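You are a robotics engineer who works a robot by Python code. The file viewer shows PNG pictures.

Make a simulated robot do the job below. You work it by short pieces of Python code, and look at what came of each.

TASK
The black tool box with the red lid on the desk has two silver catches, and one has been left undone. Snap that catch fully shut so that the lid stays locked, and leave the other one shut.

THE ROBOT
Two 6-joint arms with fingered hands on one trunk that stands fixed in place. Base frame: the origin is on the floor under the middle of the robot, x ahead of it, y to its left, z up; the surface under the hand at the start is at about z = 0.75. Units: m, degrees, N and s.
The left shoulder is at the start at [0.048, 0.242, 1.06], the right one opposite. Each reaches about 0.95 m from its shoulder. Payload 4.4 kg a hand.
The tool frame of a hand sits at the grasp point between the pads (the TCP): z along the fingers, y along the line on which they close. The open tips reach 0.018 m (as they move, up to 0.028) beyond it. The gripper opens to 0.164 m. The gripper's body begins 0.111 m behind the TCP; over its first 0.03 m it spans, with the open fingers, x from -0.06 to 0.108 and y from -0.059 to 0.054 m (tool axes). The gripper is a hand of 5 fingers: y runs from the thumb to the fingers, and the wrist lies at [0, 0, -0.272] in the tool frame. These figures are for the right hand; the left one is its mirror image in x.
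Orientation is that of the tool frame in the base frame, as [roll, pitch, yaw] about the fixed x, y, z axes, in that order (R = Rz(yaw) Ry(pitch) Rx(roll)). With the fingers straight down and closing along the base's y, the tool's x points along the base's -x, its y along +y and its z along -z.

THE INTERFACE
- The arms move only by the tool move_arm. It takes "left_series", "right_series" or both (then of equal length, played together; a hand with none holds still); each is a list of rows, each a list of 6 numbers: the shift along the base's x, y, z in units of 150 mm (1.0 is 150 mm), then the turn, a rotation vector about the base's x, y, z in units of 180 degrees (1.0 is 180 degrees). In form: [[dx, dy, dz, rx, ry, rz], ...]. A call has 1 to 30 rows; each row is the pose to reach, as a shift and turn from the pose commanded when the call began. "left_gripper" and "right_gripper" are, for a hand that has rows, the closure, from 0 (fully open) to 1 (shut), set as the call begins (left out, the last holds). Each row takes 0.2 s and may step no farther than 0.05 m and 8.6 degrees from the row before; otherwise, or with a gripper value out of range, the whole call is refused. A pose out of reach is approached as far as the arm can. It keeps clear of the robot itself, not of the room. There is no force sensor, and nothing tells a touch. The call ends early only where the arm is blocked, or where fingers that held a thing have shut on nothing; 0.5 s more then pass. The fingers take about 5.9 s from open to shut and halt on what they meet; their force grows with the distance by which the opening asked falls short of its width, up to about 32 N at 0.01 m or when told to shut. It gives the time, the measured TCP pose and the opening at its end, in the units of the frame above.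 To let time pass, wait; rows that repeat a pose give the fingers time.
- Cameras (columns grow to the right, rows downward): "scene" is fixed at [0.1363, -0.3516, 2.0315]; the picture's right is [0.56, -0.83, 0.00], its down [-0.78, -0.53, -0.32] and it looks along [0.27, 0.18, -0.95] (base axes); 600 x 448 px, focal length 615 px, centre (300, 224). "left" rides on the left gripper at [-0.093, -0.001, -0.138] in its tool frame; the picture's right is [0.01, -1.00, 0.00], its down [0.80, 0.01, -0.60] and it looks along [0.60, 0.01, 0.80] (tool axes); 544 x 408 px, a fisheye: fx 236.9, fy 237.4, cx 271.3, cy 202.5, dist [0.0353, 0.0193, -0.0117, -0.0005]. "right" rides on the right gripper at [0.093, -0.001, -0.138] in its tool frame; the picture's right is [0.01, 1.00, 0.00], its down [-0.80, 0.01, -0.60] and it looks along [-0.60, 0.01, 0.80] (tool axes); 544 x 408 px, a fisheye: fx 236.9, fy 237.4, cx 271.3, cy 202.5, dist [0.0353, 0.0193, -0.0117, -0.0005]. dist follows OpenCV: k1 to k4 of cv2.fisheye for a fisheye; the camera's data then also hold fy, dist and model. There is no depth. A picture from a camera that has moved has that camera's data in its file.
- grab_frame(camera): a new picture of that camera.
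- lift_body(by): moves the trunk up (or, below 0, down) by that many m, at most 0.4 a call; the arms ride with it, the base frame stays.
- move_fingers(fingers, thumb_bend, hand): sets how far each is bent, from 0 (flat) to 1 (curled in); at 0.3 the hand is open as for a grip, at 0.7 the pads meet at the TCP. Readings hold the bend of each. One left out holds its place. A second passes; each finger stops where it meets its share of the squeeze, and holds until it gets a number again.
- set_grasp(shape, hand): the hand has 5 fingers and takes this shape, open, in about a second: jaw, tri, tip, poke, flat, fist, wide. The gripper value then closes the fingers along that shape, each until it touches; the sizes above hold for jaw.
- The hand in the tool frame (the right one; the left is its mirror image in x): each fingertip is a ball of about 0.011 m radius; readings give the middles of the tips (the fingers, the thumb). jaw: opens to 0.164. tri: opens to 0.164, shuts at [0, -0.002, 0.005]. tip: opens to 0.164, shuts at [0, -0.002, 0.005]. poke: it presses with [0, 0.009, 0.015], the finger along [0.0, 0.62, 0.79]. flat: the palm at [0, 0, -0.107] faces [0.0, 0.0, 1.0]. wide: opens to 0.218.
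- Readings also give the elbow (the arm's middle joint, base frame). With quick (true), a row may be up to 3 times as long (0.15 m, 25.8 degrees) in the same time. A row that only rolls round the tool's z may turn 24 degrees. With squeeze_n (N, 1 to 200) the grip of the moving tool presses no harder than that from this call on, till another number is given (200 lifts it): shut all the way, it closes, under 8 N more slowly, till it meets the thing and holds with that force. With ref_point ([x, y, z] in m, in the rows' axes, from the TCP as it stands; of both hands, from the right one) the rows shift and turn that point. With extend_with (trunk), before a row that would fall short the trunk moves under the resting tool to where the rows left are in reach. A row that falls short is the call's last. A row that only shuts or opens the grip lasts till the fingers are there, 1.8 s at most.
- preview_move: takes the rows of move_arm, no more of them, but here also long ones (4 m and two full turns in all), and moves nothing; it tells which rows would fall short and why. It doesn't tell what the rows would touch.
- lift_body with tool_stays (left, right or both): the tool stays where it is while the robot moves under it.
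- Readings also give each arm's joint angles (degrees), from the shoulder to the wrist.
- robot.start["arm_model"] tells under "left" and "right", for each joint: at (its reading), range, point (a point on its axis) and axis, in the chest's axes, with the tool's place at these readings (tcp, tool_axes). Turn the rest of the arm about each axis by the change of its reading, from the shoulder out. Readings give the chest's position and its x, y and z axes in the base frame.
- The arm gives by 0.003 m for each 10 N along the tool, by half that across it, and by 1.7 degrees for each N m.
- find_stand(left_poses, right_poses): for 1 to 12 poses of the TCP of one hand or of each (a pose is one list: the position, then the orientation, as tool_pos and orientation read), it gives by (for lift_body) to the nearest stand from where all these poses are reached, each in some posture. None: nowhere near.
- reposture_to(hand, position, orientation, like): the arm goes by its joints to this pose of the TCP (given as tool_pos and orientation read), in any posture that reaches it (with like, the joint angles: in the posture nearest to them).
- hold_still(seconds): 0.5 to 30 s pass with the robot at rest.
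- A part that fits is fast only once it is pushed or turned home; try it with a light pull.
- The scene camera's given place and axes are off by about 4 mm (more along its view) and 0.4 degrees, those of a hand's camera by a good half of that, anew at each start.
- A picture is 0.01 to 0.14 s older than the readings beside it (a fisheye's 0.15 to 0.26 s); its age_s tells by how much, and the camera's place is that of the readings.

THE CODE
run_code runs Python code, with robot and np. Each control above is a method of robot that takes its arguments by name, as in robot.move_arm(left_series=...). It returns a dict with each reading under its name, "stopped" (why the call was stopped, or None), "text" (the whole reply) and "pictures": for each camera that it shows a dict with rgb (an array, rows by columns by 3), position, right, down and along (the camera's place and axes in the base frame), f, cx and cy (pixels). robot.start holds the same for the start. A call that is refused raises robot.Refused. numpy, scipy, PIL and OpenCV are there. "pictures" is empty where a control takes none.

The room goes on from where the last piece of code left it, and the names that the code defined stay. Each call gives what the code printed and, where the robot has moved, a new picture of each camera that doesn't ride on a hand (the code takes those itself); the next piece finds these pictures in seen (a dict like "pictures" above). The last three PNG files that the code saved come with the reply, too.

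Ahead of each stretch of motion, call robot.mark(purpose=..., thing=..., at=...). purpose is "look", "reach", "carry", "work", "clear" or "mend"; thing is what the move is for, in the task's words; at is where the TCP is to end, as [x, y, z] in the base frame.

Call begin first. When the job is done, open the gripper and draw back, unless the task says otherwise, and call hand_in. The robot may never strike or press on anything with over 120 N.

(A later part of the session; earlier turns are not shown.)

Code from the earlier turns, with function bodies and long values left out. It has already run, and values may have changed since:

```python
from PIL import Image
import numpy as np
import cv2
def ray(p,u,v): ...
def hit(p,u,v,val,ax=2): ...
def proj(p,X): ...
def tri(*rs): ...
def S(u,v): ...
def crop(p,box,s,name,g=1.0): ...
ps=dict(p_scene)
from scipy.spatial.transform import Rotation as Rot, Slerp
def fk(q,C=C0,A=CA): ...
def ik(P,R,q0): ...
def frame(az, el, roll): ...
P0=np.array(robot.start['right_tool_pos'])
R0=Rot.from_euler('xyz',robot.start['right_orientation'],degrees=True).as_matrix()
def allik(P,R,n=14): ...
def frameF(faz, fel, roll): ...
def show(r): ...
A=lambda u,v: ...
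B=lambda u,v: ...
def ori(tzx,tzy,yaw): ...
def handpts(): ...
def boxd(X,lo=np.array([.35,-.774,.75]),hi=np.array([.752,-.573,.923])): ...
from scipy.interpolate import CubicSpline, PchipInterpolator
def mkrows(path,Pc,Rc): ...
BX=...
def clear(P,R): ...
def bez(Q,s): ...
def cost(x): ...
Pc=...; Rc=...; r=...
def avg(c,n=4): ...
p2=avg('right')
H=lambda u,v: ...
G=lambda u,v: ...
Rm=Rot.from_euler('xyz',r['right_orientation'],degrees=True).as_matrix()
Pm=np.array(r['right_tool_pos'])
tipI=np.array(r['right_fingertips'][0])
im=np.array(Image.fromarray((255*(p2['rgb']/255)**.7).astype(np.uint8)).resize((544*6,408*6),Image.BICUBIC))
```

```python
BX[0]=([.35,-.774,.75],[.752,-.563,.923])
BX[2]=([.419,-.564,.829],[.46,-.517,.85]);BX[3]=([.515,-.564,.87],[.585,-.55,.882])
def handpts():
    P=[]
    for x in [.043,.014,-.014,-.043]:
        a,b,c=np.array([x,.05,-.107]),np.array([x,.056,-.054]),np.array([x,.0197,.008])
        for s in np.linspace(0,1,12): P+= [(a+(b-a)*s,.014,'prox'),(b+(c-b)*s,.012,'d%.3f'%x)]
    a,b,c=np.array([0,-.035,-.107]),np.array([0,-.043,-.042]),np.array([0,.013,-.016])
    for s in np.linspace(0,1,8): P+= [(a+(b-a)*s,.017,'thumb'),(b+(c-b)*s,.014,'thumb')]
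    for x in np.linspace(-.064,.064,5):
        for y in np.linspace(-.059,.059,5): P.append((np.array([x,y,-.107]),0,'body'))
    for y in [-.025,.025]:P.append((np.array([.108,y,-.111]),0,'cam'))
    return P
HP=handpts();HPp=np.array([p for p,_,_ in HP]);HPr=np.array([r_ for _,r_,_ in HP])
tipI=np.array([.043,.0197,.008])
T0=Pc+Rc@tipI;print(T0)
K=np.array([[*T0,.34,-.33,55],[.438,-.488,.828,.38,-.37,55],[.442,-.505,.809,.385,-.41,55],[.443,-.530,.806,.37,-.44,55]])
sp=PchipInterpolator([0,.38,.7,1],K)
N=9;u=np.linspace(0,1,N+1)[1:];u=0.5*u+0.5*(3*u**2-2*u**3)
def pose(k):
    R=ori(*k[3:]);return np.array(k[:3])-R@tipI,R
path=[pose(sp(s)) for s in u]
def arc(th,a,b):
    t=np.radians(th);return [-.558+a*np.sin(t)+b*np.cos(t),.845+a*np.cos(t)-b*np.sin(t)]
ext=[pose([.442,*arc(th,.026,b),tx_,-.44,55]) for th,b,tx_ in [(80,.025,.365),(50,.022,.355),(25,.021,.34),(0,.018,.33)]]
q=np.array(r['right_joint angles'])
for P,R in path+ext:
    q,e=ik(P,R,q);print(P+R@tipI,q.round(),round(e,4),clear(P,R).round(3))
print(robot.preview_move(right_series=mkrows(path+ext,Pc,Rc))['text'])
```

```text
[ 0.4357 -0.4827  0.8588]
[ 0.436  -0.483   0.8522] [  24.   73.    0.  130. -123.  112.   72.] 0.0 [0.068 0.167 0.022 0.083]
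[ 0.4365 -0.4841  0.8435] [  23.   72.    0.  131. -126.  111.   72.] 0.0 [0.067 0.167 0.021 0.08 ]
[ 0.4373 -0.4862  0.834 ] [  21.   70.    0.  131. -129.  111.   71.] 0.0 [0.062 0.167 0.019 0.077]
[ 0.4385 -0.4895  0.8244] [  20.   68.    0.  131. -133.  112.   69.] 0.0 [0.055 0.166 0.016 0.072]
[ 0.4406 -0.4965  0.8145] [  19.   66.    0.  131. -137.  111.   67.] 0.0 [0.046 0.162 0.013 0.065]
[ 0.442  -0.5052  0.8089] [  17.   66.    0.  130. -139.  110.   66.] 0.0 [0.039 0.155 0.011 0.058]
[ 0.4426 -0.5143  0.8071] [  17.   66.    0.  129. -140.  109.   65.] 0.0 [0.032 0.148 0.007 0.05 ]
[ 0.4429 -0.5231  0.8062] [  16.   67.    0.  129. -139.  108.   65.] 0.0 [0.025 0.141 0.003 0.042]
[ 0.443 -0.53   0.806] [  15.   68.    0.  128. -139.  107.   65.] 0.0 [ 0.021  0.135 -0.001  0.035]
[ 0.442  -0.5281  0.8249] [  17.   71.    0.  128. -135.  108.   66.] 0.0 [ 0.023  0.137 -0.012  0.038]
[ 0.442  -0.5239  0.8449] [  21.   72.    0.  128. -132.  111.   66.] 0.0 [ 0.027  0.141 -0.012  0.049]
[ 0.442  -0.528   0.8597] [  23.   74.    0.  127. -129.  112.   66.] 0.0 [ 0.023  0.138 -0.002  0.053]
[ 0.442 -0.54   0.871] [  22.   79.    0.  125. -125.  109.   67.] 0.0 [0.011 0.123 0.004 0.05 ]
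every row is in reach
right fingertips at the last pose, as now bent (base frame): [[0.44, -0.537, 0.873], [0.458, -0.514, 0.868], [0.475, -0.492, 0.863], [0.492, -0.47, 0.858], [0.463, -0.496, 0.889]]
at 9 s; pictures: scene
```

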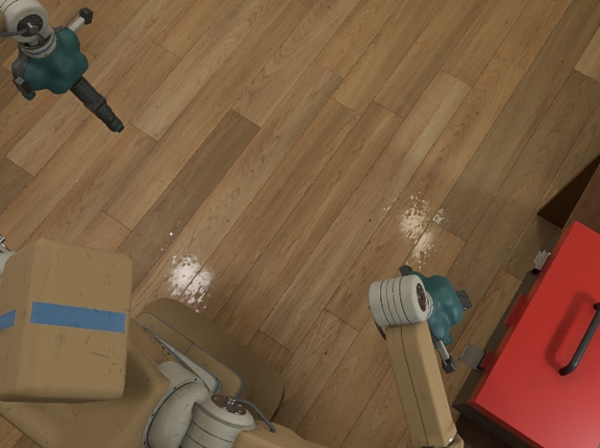

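```python
robot.mark(purpose="reach",thing="the undone silver catch",at=[float(v) for v in path[-1][0]])
r=robot.move_arm(right_series=mkrows(path,Pc,Rc));show(r)
Pc,Rc=path[-1]
def state(r):
    Rm=Rot.from_euler('xyz',r['right_orientation'],degrees=True).as_matrix();Pm=np.array(r['right_tool_pos'])
    print('meas-cmd',Pm-Pc,np.degrees(Rot.from_matrix(Rm@Rc.T).as_rotvec()),'tip',Pm+Rm@np.array(r['right_fingertips'][0]),'cmd tip',Pc+Rc@tipI)
state(r)
p3=avg('right');crop(p3,(0,0,544,408),2,'a.png',0.7);crop(p3,(190,40,360,180),7,'b.png',0.7)
```

```text
stopped None
time: 10.8
right_tool_pos: [0.4771, -0.4992, 0.8199]
right_orientation: [-145.9, -8.4, -127.6]
right_gripper_width: 0.0351
right_shape: fingers
right_bend: [0.65, 0.93]
right_fingertips: [[0.0432, 0.0197, 0.0086], [0.0141, 0.0195, 0.0073], [-0.0144, 0.0192, 0.008], [-0.0426, 0.0203, 0.0073], [0.0004, 0.013, -0.0175]]
right_joint angles: [14.7, 70.9, 0.0, 129.3, -136.6, 106.4, 67.2]
right_elbow: [0.1266, -0.5693, 0.9471]
right joints allow a turn about the tool's z of: [100.0, -230.0]
trunk travel left (down, up): [-0.314, 0.428]
chest position: [0.0339, -0.0015, 1.0602]
chest axes: [[0.9936, 0.0001, -0.1127], [-0.0001, 1.0, 0.0008], [0.1127, -0.0008, 0.9936]]
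meas-cmd [-0.0028  0.0023  0.0028] [ 0.1401 -0.0195  0.0136] tip [ 0.4403 -0.5282  0.8082] cmd tip [ 0.443 -0.53   0.806]
at 11 s; pictures: scene, a.png, b.png
```

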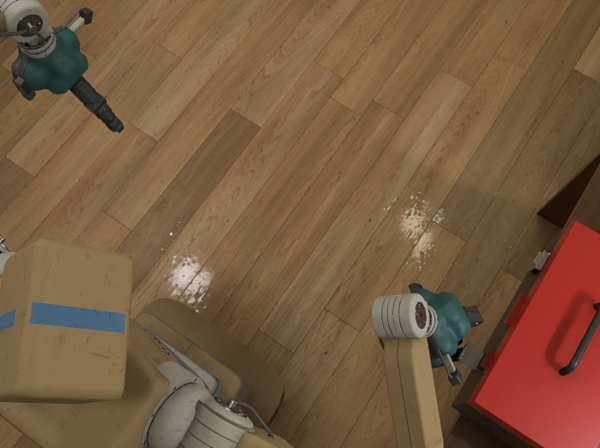

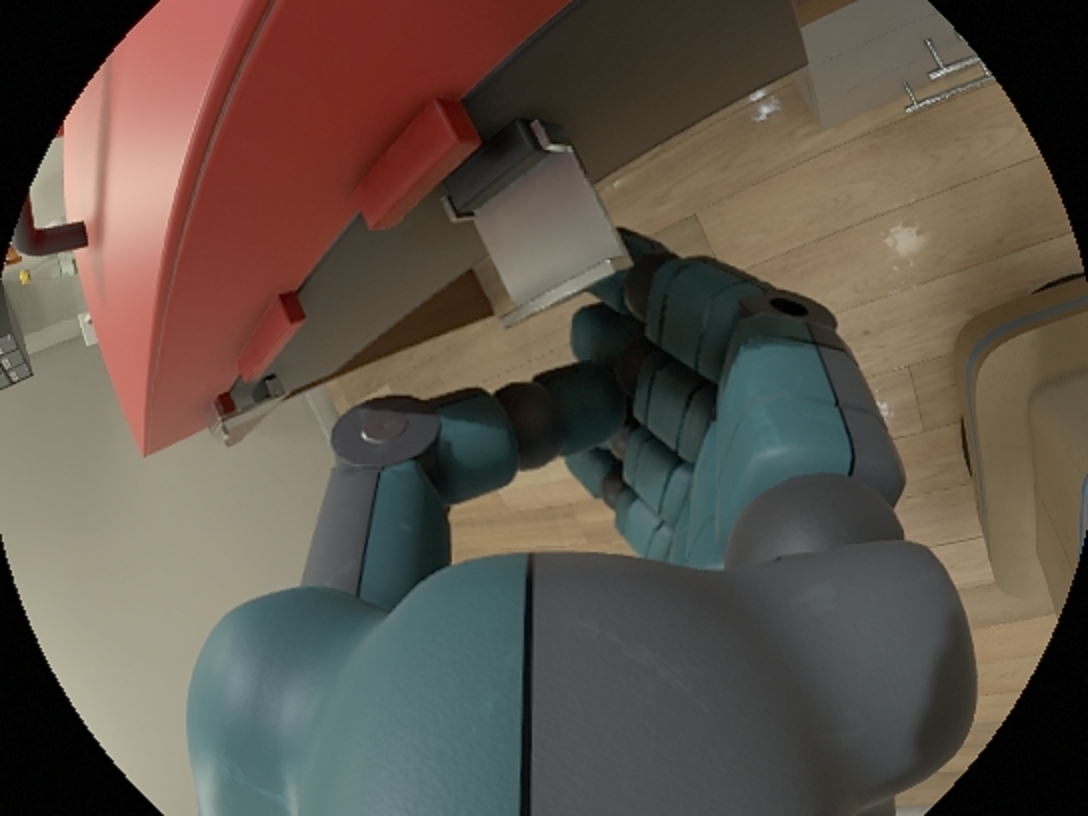

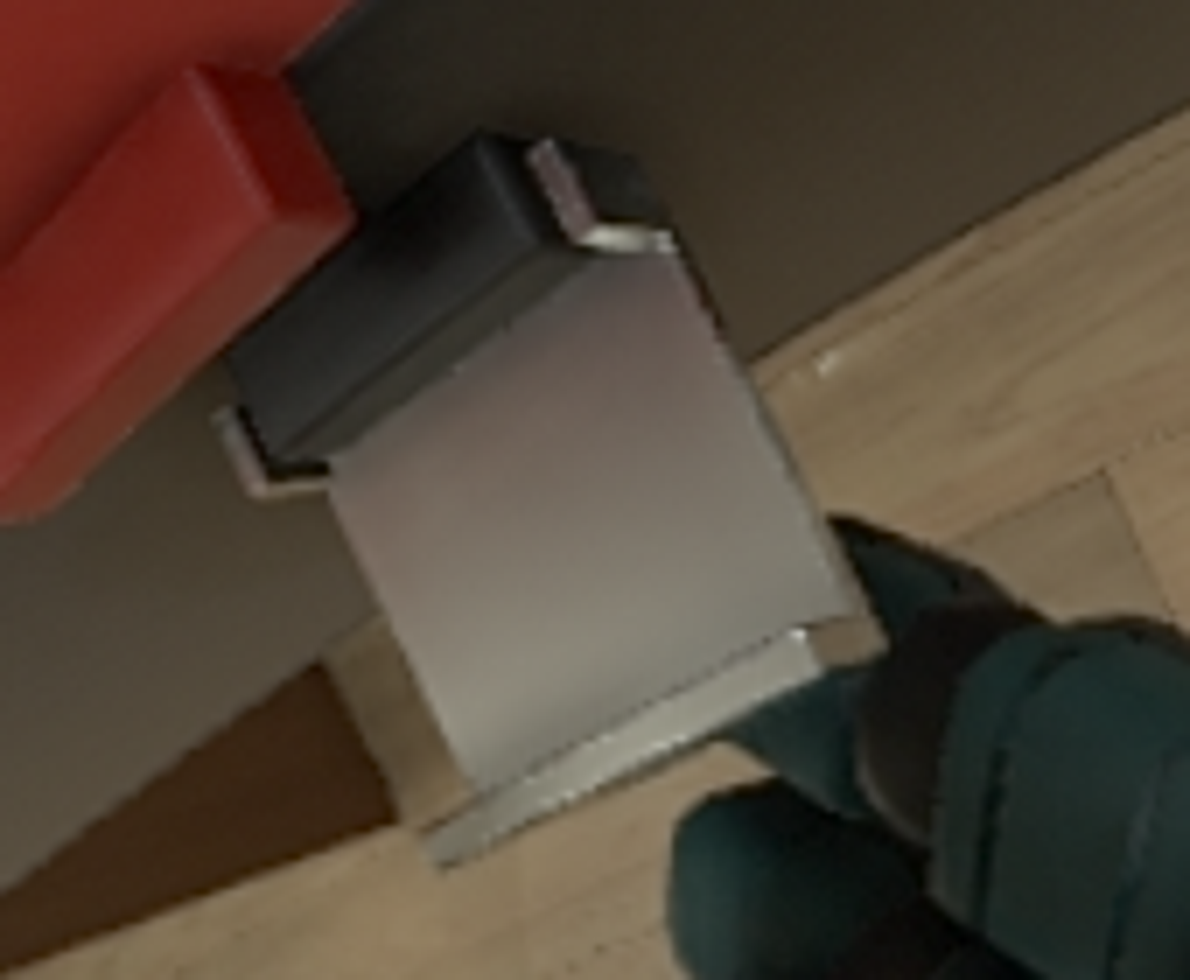

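```python
J=lambda u,v:(190+(u+.5)/7-.5,40+(v+.5)/7-.5)
for n,a,b in [('keeper face',(402,72),(192,62)),('keeper front top',(495,195),(275,215)),('block',(605,165),(480,130)),('cheek',(680,165),(545,140)),('root',(780,262),(675,245)),('tipbase',(1003,615),(886,650)),('hook near',(935,588),(798,630)),('hook far',(572,872),(440,870))]:
    print(n,*tri(ray(p2,*H(*a)),ray(p3,*J(*b))))
print('face bottom',hit(p3,*J(750,365),.75),hit(p3,*J(1185,110),.75),hit(p3,806/2,64/2,.75),'lid edge',hit(p3,272/2,0,.921),hit(p3,195/2,165/2,.921))
```

```text
keeper face [ 0.4209 -0.5624  0.8814] [np.float64(0.00017498678694157123), np.float64(0.00017498678694157397)]
keeper front top [ 0.4198 -0.5508  0.8823] [np.float64(0.00047507463310895206), np.float64(0.0004750746331089574)]
block [ 0.4231 -0.5624  0.8528] [np.float64(0.00038256416933256506), np.float64(0.0003825641693326546)]
cheek [ 0.4165 -0.556   0.8581] [np.float64(0.0005011095185839692), np.float64(0.0005011095185841983)]
root [ 0.4185 -0.5507  0.8441] [np.float64(0.00026331792548221273), np.float64(0.0002633179254824329)]
tipbase [ 0.4202 -0.519   0.838 ] [np.float64(0.0008733055421164323), np.float64(0.0008733055421164819)]
hook near [ 0.4211 -0.522   0.8472] [np.float64(0.0011672954056631663), np.float64(0.001167295405663256)]
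hook far [ 0.4616 -0.5195  0.8445] [np.float64(0.0006750467074236442), np.float64(0.000675046707423643)]
face bottom [ 0.4595 -0.5666  0.75  ] [ 0.3956 -0.5661  0.75  ] [ 0.3561 -0.5661  0.75  ] lid edge [ 0.4053 -0.5612  0.921 ] [ 0.4399 -0.5638  0.921 ]
at 11 s; pictures: none, as the robot has not moved
```

```python
ks=[(88,.028,.033),(82,.027,.027),(70,.026,.024),(56,.026,.023),(42,.026,.022),(30,.026,.021),(20,.025,.020),(12,.025,.019),(6,.0245,.018),(2,.024,.017),(0,.024,.016)]
path=[pose([.443,*arc(th,a,b),.335+.035*th/90,-.44,55]) for th,a,b in ks]
rows=mkrows(path,Pc,Rc)
t=robot.preview_move(right_series=rows)['text'];print(t)
if t.startswith('every row'):
    robot.mark(purpose="work",thing="the undone silver catch",at=[float(v) for v in path[-1][0]])
    r=robot.move_arm(right_series=rows);show(r)
    Pc,Rc=path[-1];state(r)
    p4=avg('right');crop(p4,(0,0,544,408),2,'a.png',0.7);crop(p4,(230,50,370,170),8,'b.png',0.7)
```

```text
every row is in reach
right fingertips at the last pose, as now bent (base frame): [[0.441, -0.539, 0.871], [0.459, -0.516, 0.866], [0.476, -0.494, 0.861], [0.493, -0.472, 0.857], [0.464, -0.497, 0.888]]
stopped None
time: 13.8
right_tool_pos: [0.4791, -0.5105, 0.8797]
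right_orientation: [-147.9, -9.6, -127.7]
right_gripper_width: 0.0352
right_shape: fingers
right_bend: [0.65, 0.94]
right_fingertips: [[0.0432, 0.0197, 0.0086], [0.0141, 0.0195, 0.0073], [-0.0144, 0.0192, 0.008], [-0.0426, 0.0203, 0.0073], [0.0008, 0.0139, -0.018]]
right_joint angles: [20.9, 81.8, 0.0, 126.2, -122.8, 106.3, 68.9]
right_elbow: [0.1379, -0.5877, 1.022]
right joints allow a turn about the tool's z of: [100.0, -240.0]
trunk travel left (down, up): [-0.314, 0.428]
chest position: [0.0341, -0.0016, 1.0602]
chest axes: [[0.9936, 0.0001, -0.1129], [0.0, 1.0, 0.0008], [0.1129, -0.0008, 0.9936]]
meas-cmd [-0.0014  0.0033  0.0009] [0.1925 0.1052 0.0777] tip [ 0.4417 -0.5391  0.8694] cmd tip [ 0.443 -0.542  0.869]
at 14 s; pictures: scene, a.png, b.png
```

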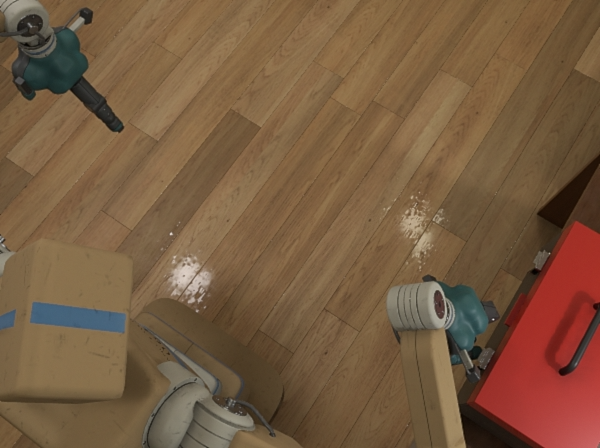

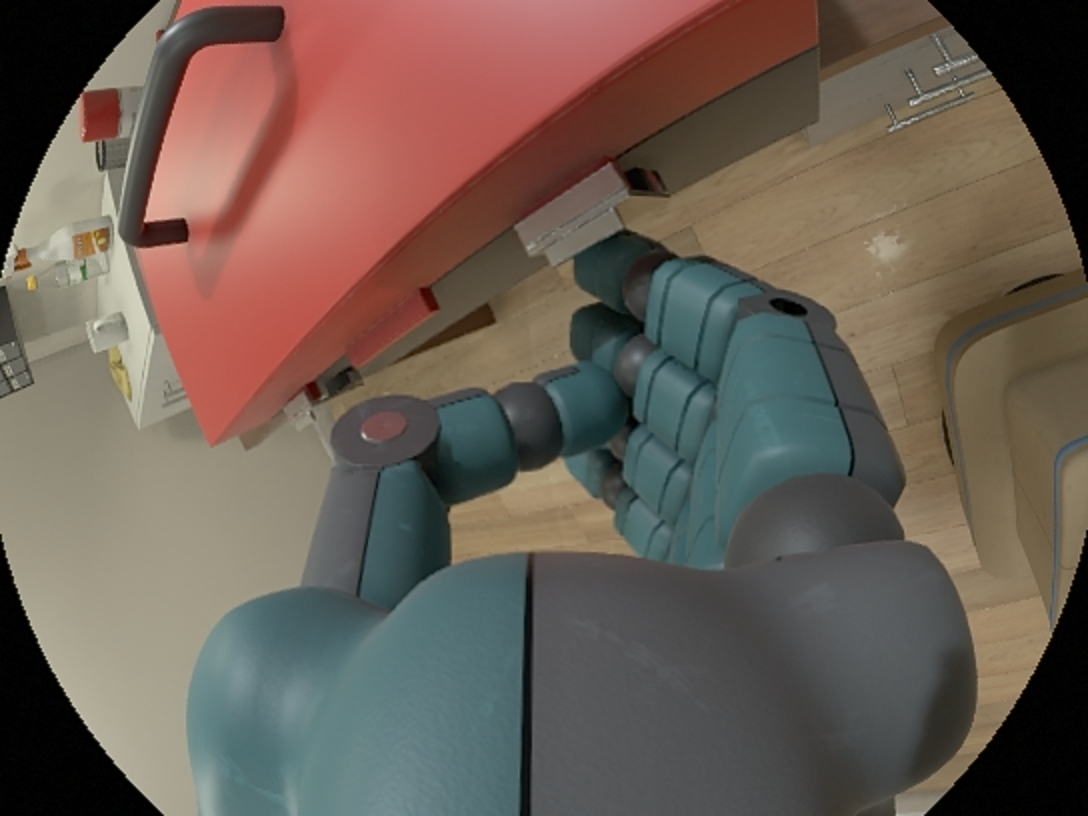

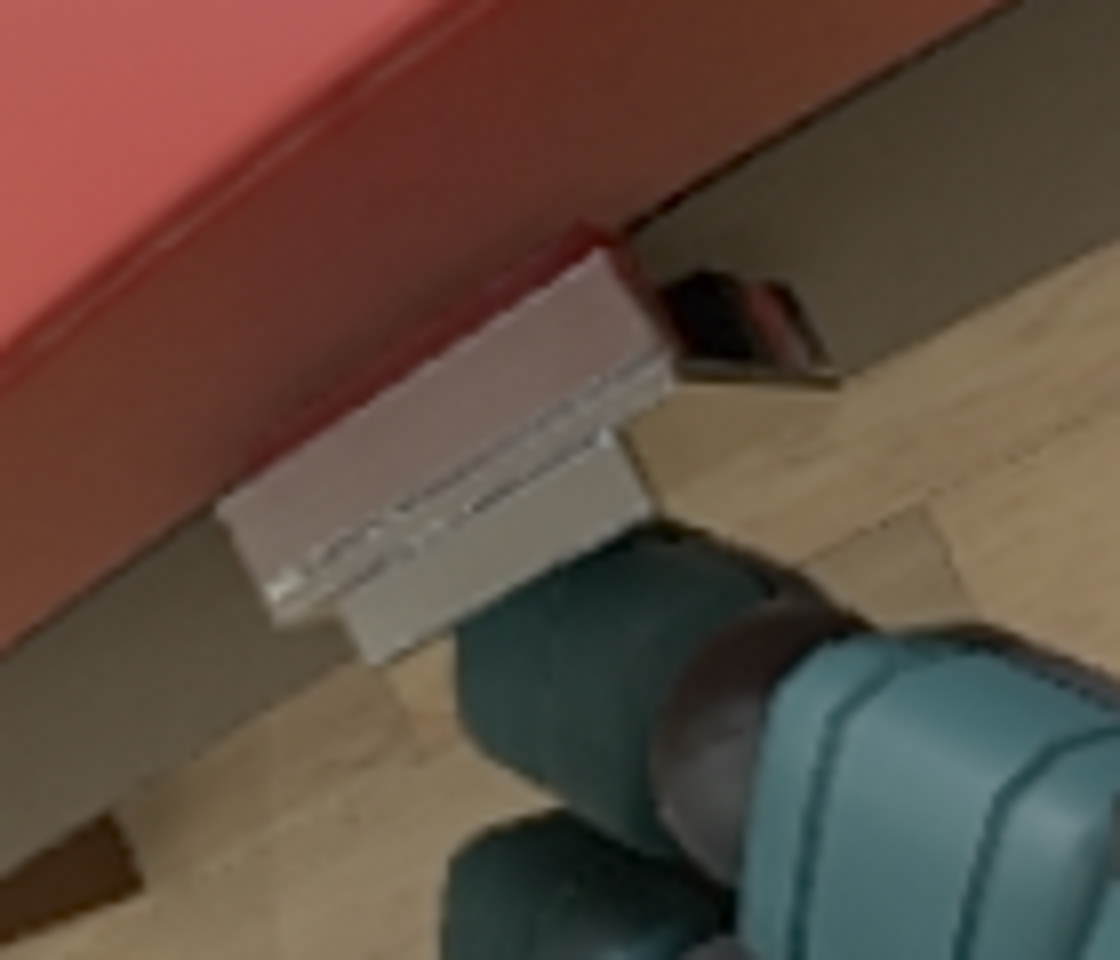

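```python
L=lambda u,v:(230+(u+.5)/8-.5,50+(v+.5)/8-.5)
print('cam',p4['position'])
print('face bottom',hit(p4,*L(1115,240),.75),hit(p4,*L(10,872),.75),hit(p4,818/2,120/2,.75))
print('lid edge',hit(p4,*L(480,0),.921),hit(p4,*L(30,355),.921),'seam',hit(p4,*L(1005,3),.872))
print('keeper at face',hit(p4,*L(585,225),.881))
print('hook end',hit(p4,*L(600,248),.885),hit(p4,*L(218,505),.885),'plate outer top',hit(p4,*L(675,385),.885),hit(p4,*L(280,628),.885),'outer bottom',hit(p4,*L(840,386),.843),'lip',hit(p4,*L(655,512),.883),hit(p4,*L(372,665),.883))
ps2=avg('scene',6)
a=Image.fromarray((255*(ps['rgb']/255)**.7).astype(np.uint8)).crop((440,210,600,440)).resize((800,1150),Image.BICUBIC)
b=Image.fromarray((255*(ps2['rgb']/255)**.7).astype(np.uint8)).crop((440,210,600,440)).resize((800,1150),Image.BICUBIC)
Image.fromarray(np.hstack([np.array(a),np.array(b)])).save('a.png')
crop(ps2,(452,325,522,395),14,'b.png',0.7)
```

```text
cam [ 0.3777 -0.523   1.012 ]
face bottom [ 0.4016 -0.5657  0.75  ] [ 0.6219 -0.5662  0.75  ] [ 0.3552 -0.5655  0.75  ]
lid edge [ 0.4075 -0.5646  0.921 ] [ 0.4426 -0.5645  0.921 ] seam [ 0.3892 -0.5644  0.872 ]
keeper at face [ 0.4221 -0.5637  0.881 ]
hook end [ 0.4206 -0.5605  0.885 ] [ 0.4585 -0.5604  0.885 ] plate outer top [ 0.4205 -0.5493  0.885 ] [ 0.4585 -0.5491  0.885 ] outer bottom [ 0.4207 -0.5505  0.843 ] lip [ 0.4269 -0.5425  0.883 ] [ 0.4536 -0.5431  0.883 ]
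at 14 s; pictures: a.png, b.png
```

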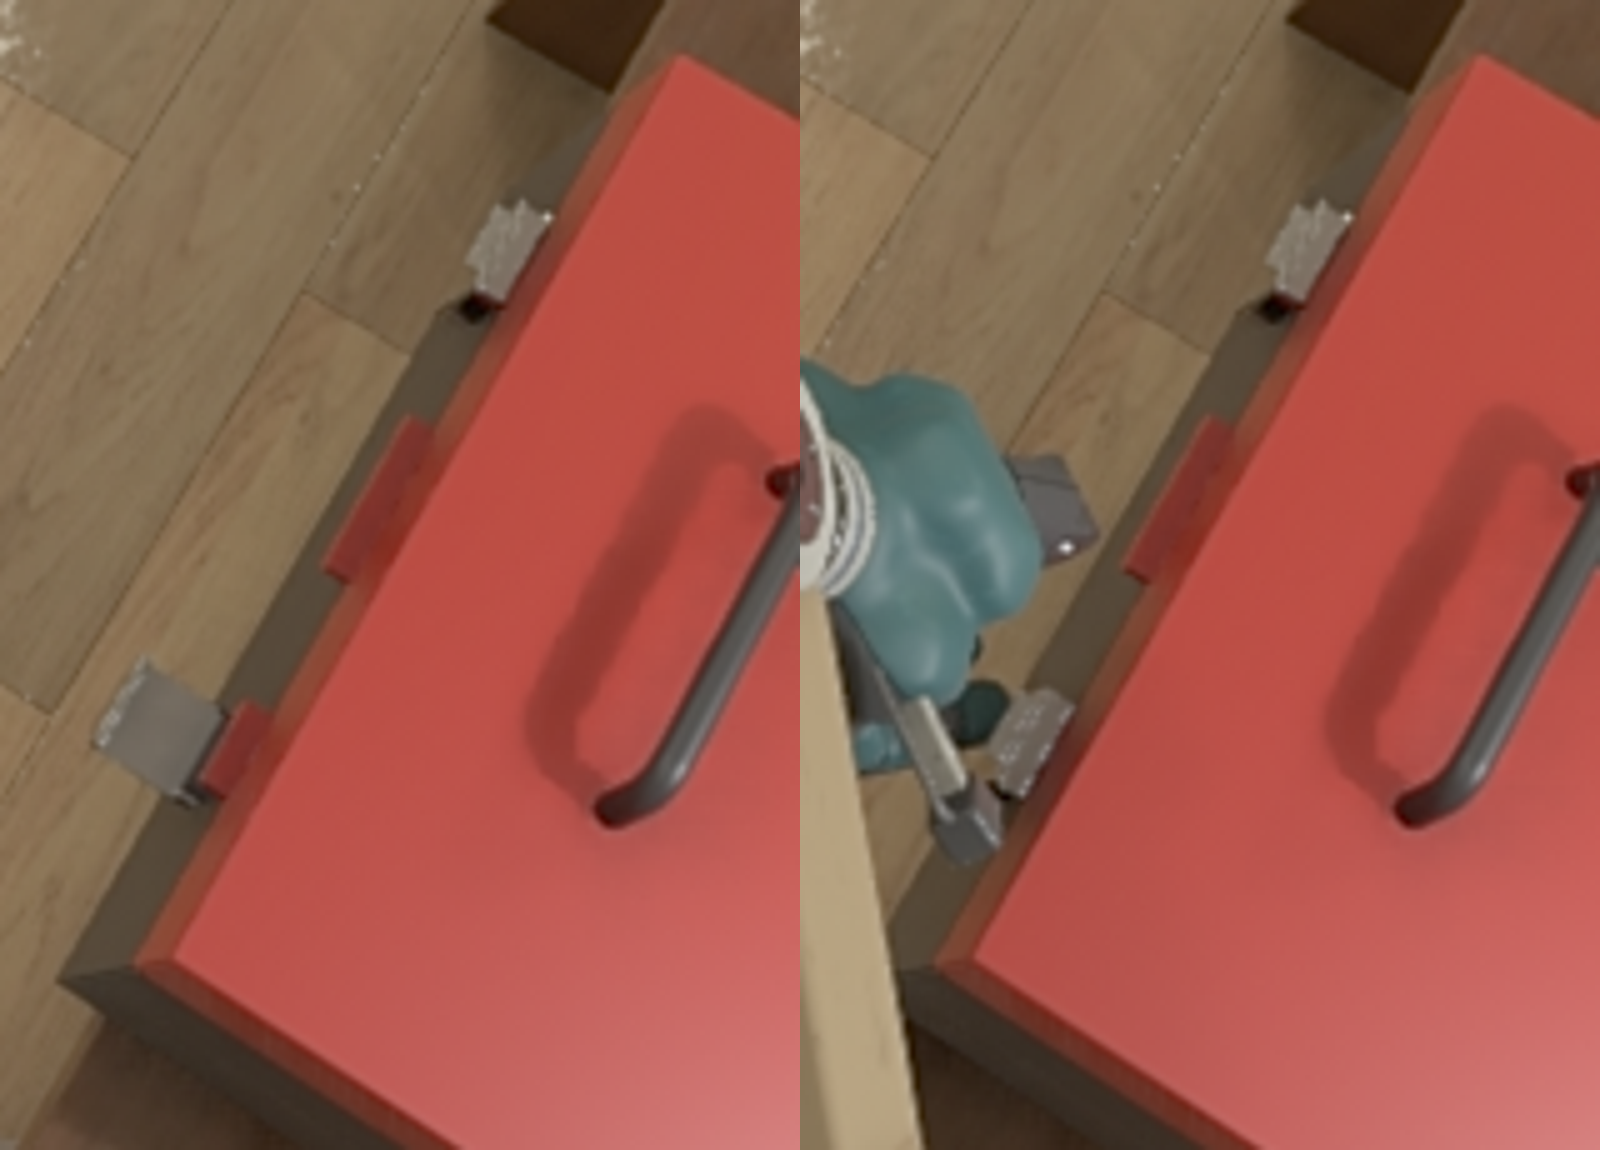

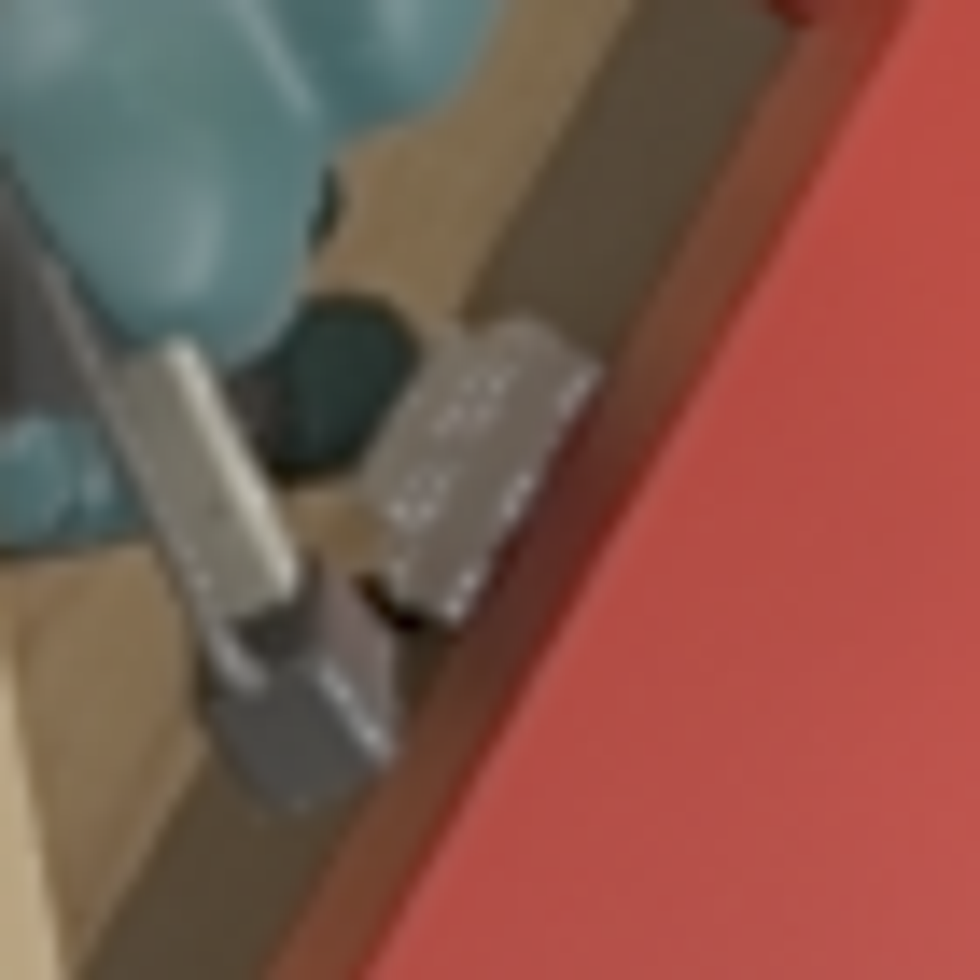

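```python
from scipy.ndimage import map_coordinates
def prof(p,xs,ys,z):
    out=[]
    for y in ys:
        uv=np.array([proj(p,[x,y,z]) for x in xs])
        out.append([map_coordinates(p['rgb'][...,c],[uv[:,1],uv[:,0]],order=1).mean() for c in range(3)])
    return np.array(out)
def edge(p,xs,y0,y1,z,ch):
    ys=np.arange(y0,y1,.0001);v=prof(p,xs,ys,z)@np.array(ch);g=np.abs(np.gradient(v));w=np.maximum(g-.5*g.max(),0);return (w@ys)/w.sum()
for n,xc in [('near',.436),('far',.662)]:
    xs=np.linspace(xc-.013,xc+.013,25)
    h=edge(ps2,xs,-.573,-.562,.884,[0,1,0]);l=edge(ps2,xs,-.579,-.569,.922,[1,0,0])
    print(n,'hook end',round(h,4),'lid edge',round(l,4),'gap',round(h-l,4))
# side edge of the plate in the hand picture, on the plane of its side
for c in [(600,248),(675,385),(840,386),(680,360),(838,370),(790,282)]: print(c,hit(p4,*L(*c),.4206,0))
crop(p4,(295,72,345,112),24,'a.png',0.6)
```

```text
near hook end -0.5672 lid edge -0.5713 gap 0.0042
far hook end -0.5665 lid edge -0.5712 gap 0.0047
(600, 248) [ 0.4206 -0.5604  0.885 ]
(675, 385) [ 0.4206 -0.5494  0.8846]
(840, 386) [ 0.4206 -0.5504  0.8435]
(680, 360) [ 0.4206 -0.5515  0.881 ]
(838, 370) [ 0.4206 -0.5521  0.8415]
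(790, 282) [ 0.4206 -0.5611  0.8421]
at 14 s; pictures: a.png
```

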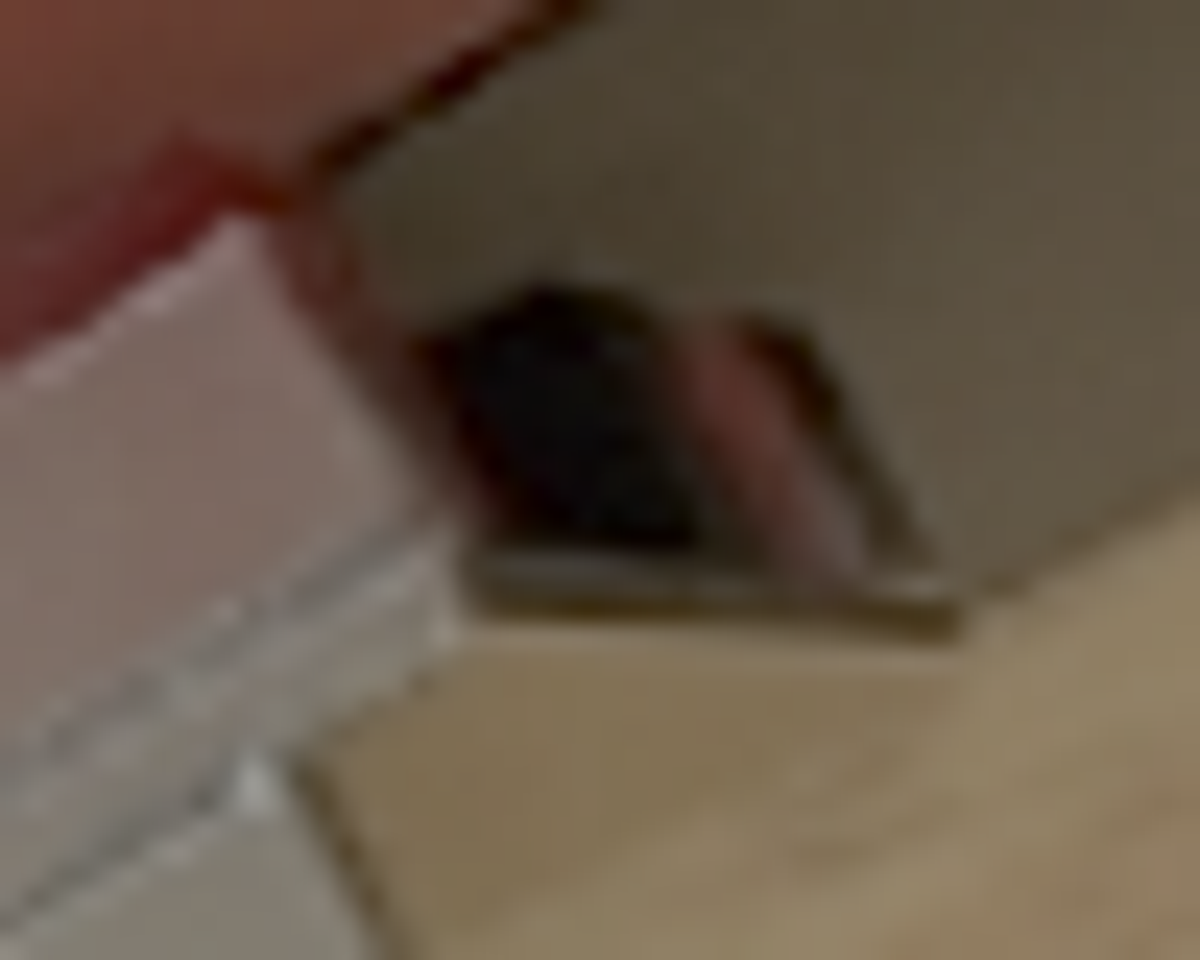

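```python
T0=Pc+Rc@tipI
K=np.array([[*T0,.335,-.44,55],[.444,-.512,.866,.35,-.39,55],[.46,-.43,.87,.46,-.26,55]])
sp=PchipInterpolator([0,.27,1],K)
N=8;u=np.linspace(0,1,N+1)[1:];u=0.5*u+0.5*(3*u**2-2*u**3)
path=[pose(sp(s)) for s in u]
q=np.array(r['right_joint angles'])
for P,R in path:
    q,e=ik(P,R,q);print(P,P+R@tipI,q.round(),round(e,4),clear(P,R).round(3))
rows=mkrows(path,Pc,Rc)
t=robot.preview_move(right_series=rows)['text'];print(t)
```

```text
[ 0.4806 -0.5045  0.8781] [ 0.4431 -0.5327  0.8677] [  22.   78.    0.  126. -125.  109.   67.] 0.0 [0.018 0.131 0.003 0.053]
[ 0.4808 -0.4913  0.8775] [ 0.4436 -0.5195  0.8663] [  24.   77.    0.  126. -124.  110.   68.] 0.0 [0.032 0.142 0.004 0.062]
[ 0.4815 -0.4755  0.8784] [ 0.4446 -0.5035  0.866 ] [  25.   75.    0.  128. -124.  111.   69.] 0.0 [0.047 0.152 0.009 0.072]
[ 0.4831 -0.4583  0.8799] [ 0.4466 -0.4863  0.8661] [  27.   73.    0.  129. -124.  113.   71.] 0.0 [0.065 0.163 0.023 0.082]
[ 0.4856 -0.441   0.8819] [ 0.4498 -0.469   0.8666] [  28.   70.    0.  130. -124.  114.   72.] 0.0 [0.082 0.175 0.039 0.092]
[ 0.4887 -0.4251  0.8844] [ 0.4535 -0.4529  0.8675] [  29.   68.    0.  131. -124.  115.   73.] 0.0 [0.098 0.185 0.054 0.103]
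[ 0.4917 -0.4117  0.8871] [ 0.4571 -0.4395  0.8688] [  30.   67.    0.  132. -125.  115.   74.] 0.0005 [0.106 0.195 0.068 0.113]
[ 0.494  -0.4022  0.8893] [ 0.46 -0.43  0.87] [  31.   66.    0.  133. -125.  115.   75.] 0.0011 [0.111 0.201 0.077 0.12 ]
every row is in reach
right fingertips at the last pose, as now bent (base frame): [[0.458, -0.427, 0.872], [0.475, -0.403, 0.873], [0.49, -0.38, 0.875], [0.507, -0.356, 0.876], [0.475, -0.387, 0.899]]
at 14 s; pictures: scene
```

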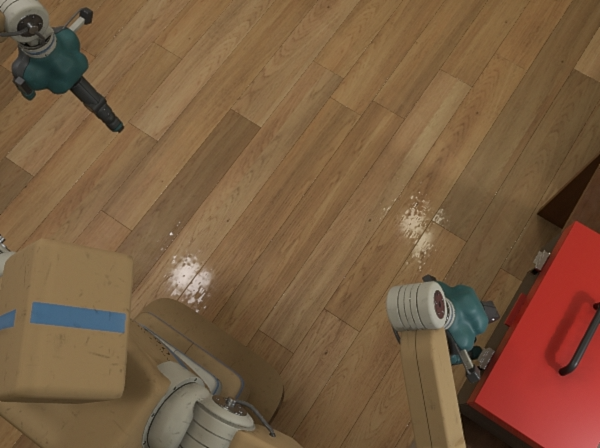

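```python
K=np.array([[*T0,.335,-.44,55],[.444,-.512,.866,.355,-.385,55],[.46,-.42,.87,.50,-.21,55]])
sp=PchipInterpolator([0,.25,1],K)
path=[pose(sp(s)) for s in u]
rows=mkrows(path,Pc,Rc)
t=robot.preview_move(right_series=rows)['text'];print(t)
if t.startswith('every row'):
    robot.mark(purpose="clear",thing="the shut silver catch",at=[float(v) for v in path[-1][0]])
    r=robot.move_arm(right_series=rows);Pc,Rc=path[-1];state(r)
    if r['stopped'] is None and r['right_tool_pos'][1]>-.43:
        r=robot.set_grasp(shape='jaw',hand='right')
    show(r)
    p5=avg('right');crop(p5,(0,0,544,408),2,'a.png',0.7);crop(p5,(90,0,300,160),6,'c.png',0.7)
    ps3=avg('scene',6);crop(ps3,(440,210,600,440),5,'b.png',.7)
    for n,xc in [('near',.436),('far',.662)]:
        xs=np.linspace(xc-.013,xc+.013,25)
        h=edge(ps3,xs,-.573,-.562,.884,[0,1,0]);l=edge(ps3,xs,-.579,-.569,.922,[1,0,0])
        print(n,'hook end',round(h,4),'lid edge',round(l,4),'gap',round(h-l,4))
```

```text
every row is in reach
right fingertips at the last pose, as now bent (base frame): [[0.458, -0.417, 0.872], [0.474, -0.393, 0.875], [0.489, -0.369, 0.879], [0.505, -0.345, 0.882], [0.473, -0.379, 0.902]]
meas-cmd [-0.0021  0.0016  0.0021] [-0.1888  0.0585  0.0869] tip [ 0.4581 -0.4188  0.8717] cmd tip [ 0.46 -0.42  0.87]
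stopped None
time: 16.7
right_tool_pos: [0.4902, -0.3914, 0.8939]
right_orientation: [-147.6, 6.3, -123.2]
right_gripper_width: 0.1632
right_shape: jaw
right_bend: [0.32, 0.3]
right_fingertips: [[0.0429, 0.0889, 0.0079], [0.0137, 0.0891, 0.008], [-0.0145, 0.0894, 0.0077], [-0.0427, 0.089, 0.0074], [-0.0002, -0.0845, 0.0087]]
right_joint angles: [28.7, 72.6, 0.0, 136.2, -119.4, 107.5, 81.0]
right_elbow: [0.1693, -0.567, 0.9822]
trunk travel left (down, up): [-0.314, 0.428]
chest position: [0.0341, -0.0011, 1.0602]
chest axes: [[0.9936, 0.0001, -0.1129], [0.0, 1.0, 0.0004], [0.1129, -0.0004, 0.9936]]
near hook end -0.5671 lid edge -0.5713 gap 0.0042
far hook end -0.5665 lid edge -0.5712 gap 0.0047
at 17 s; pictures: scene, a.png, c.png, b.png
```

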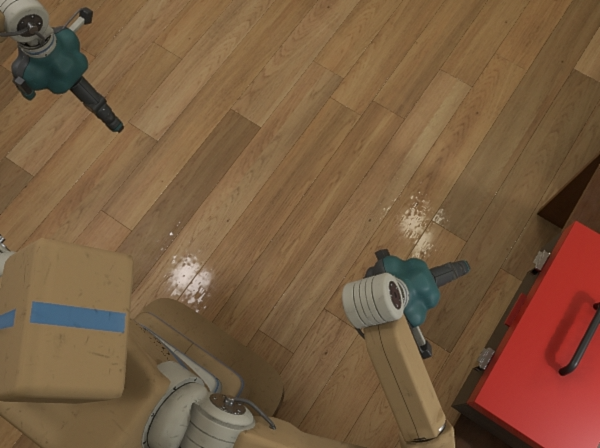

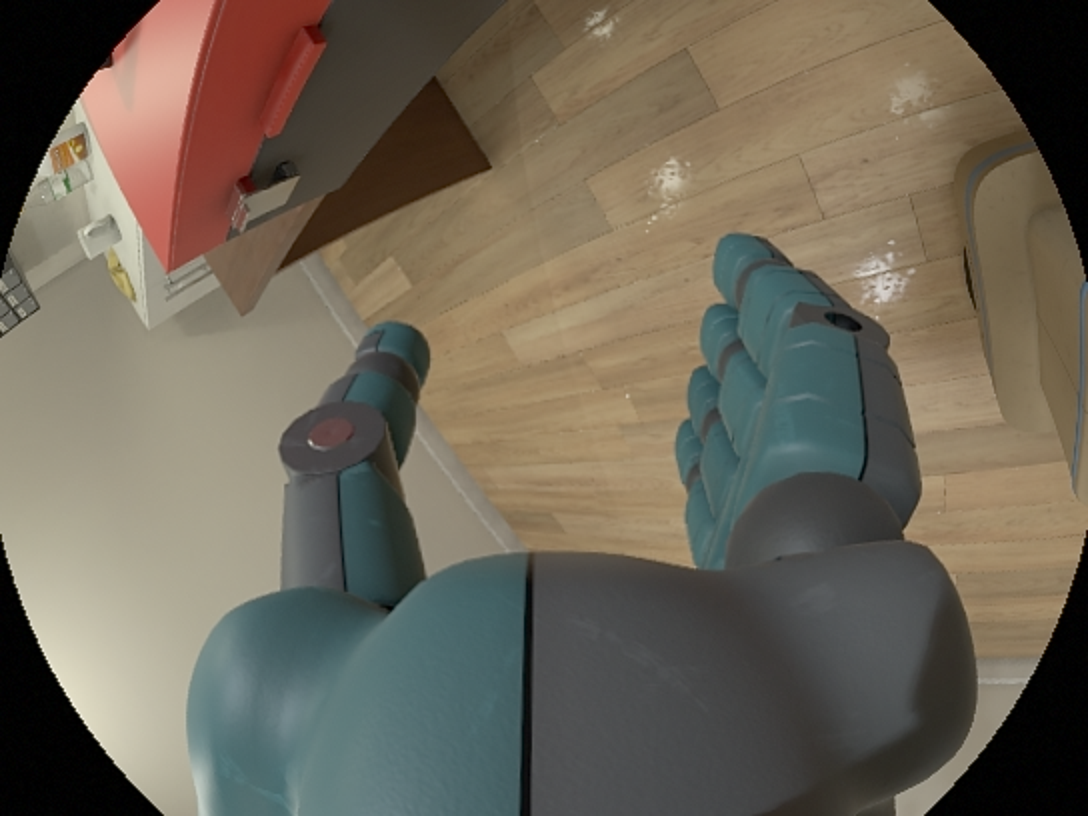

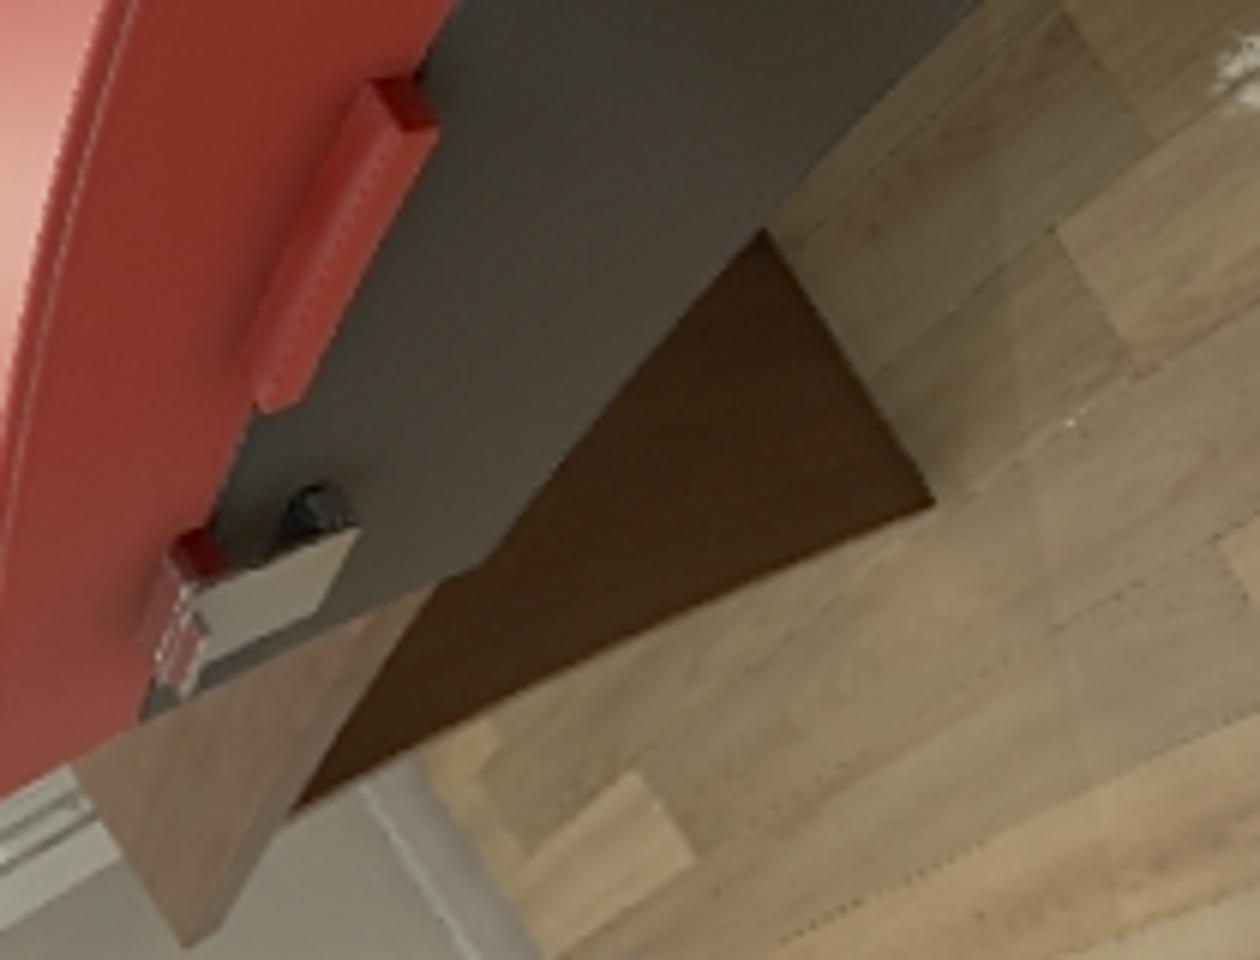

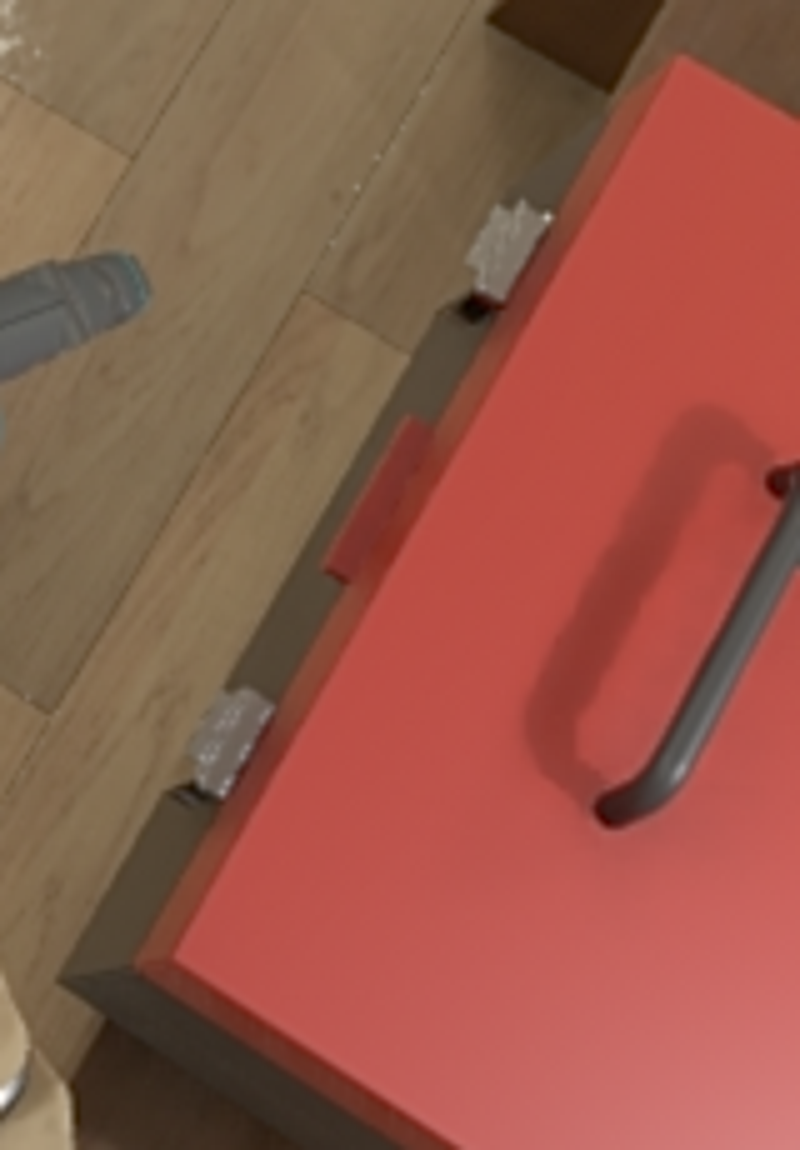

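Request:
hand_in()

```text
Handed in.
```

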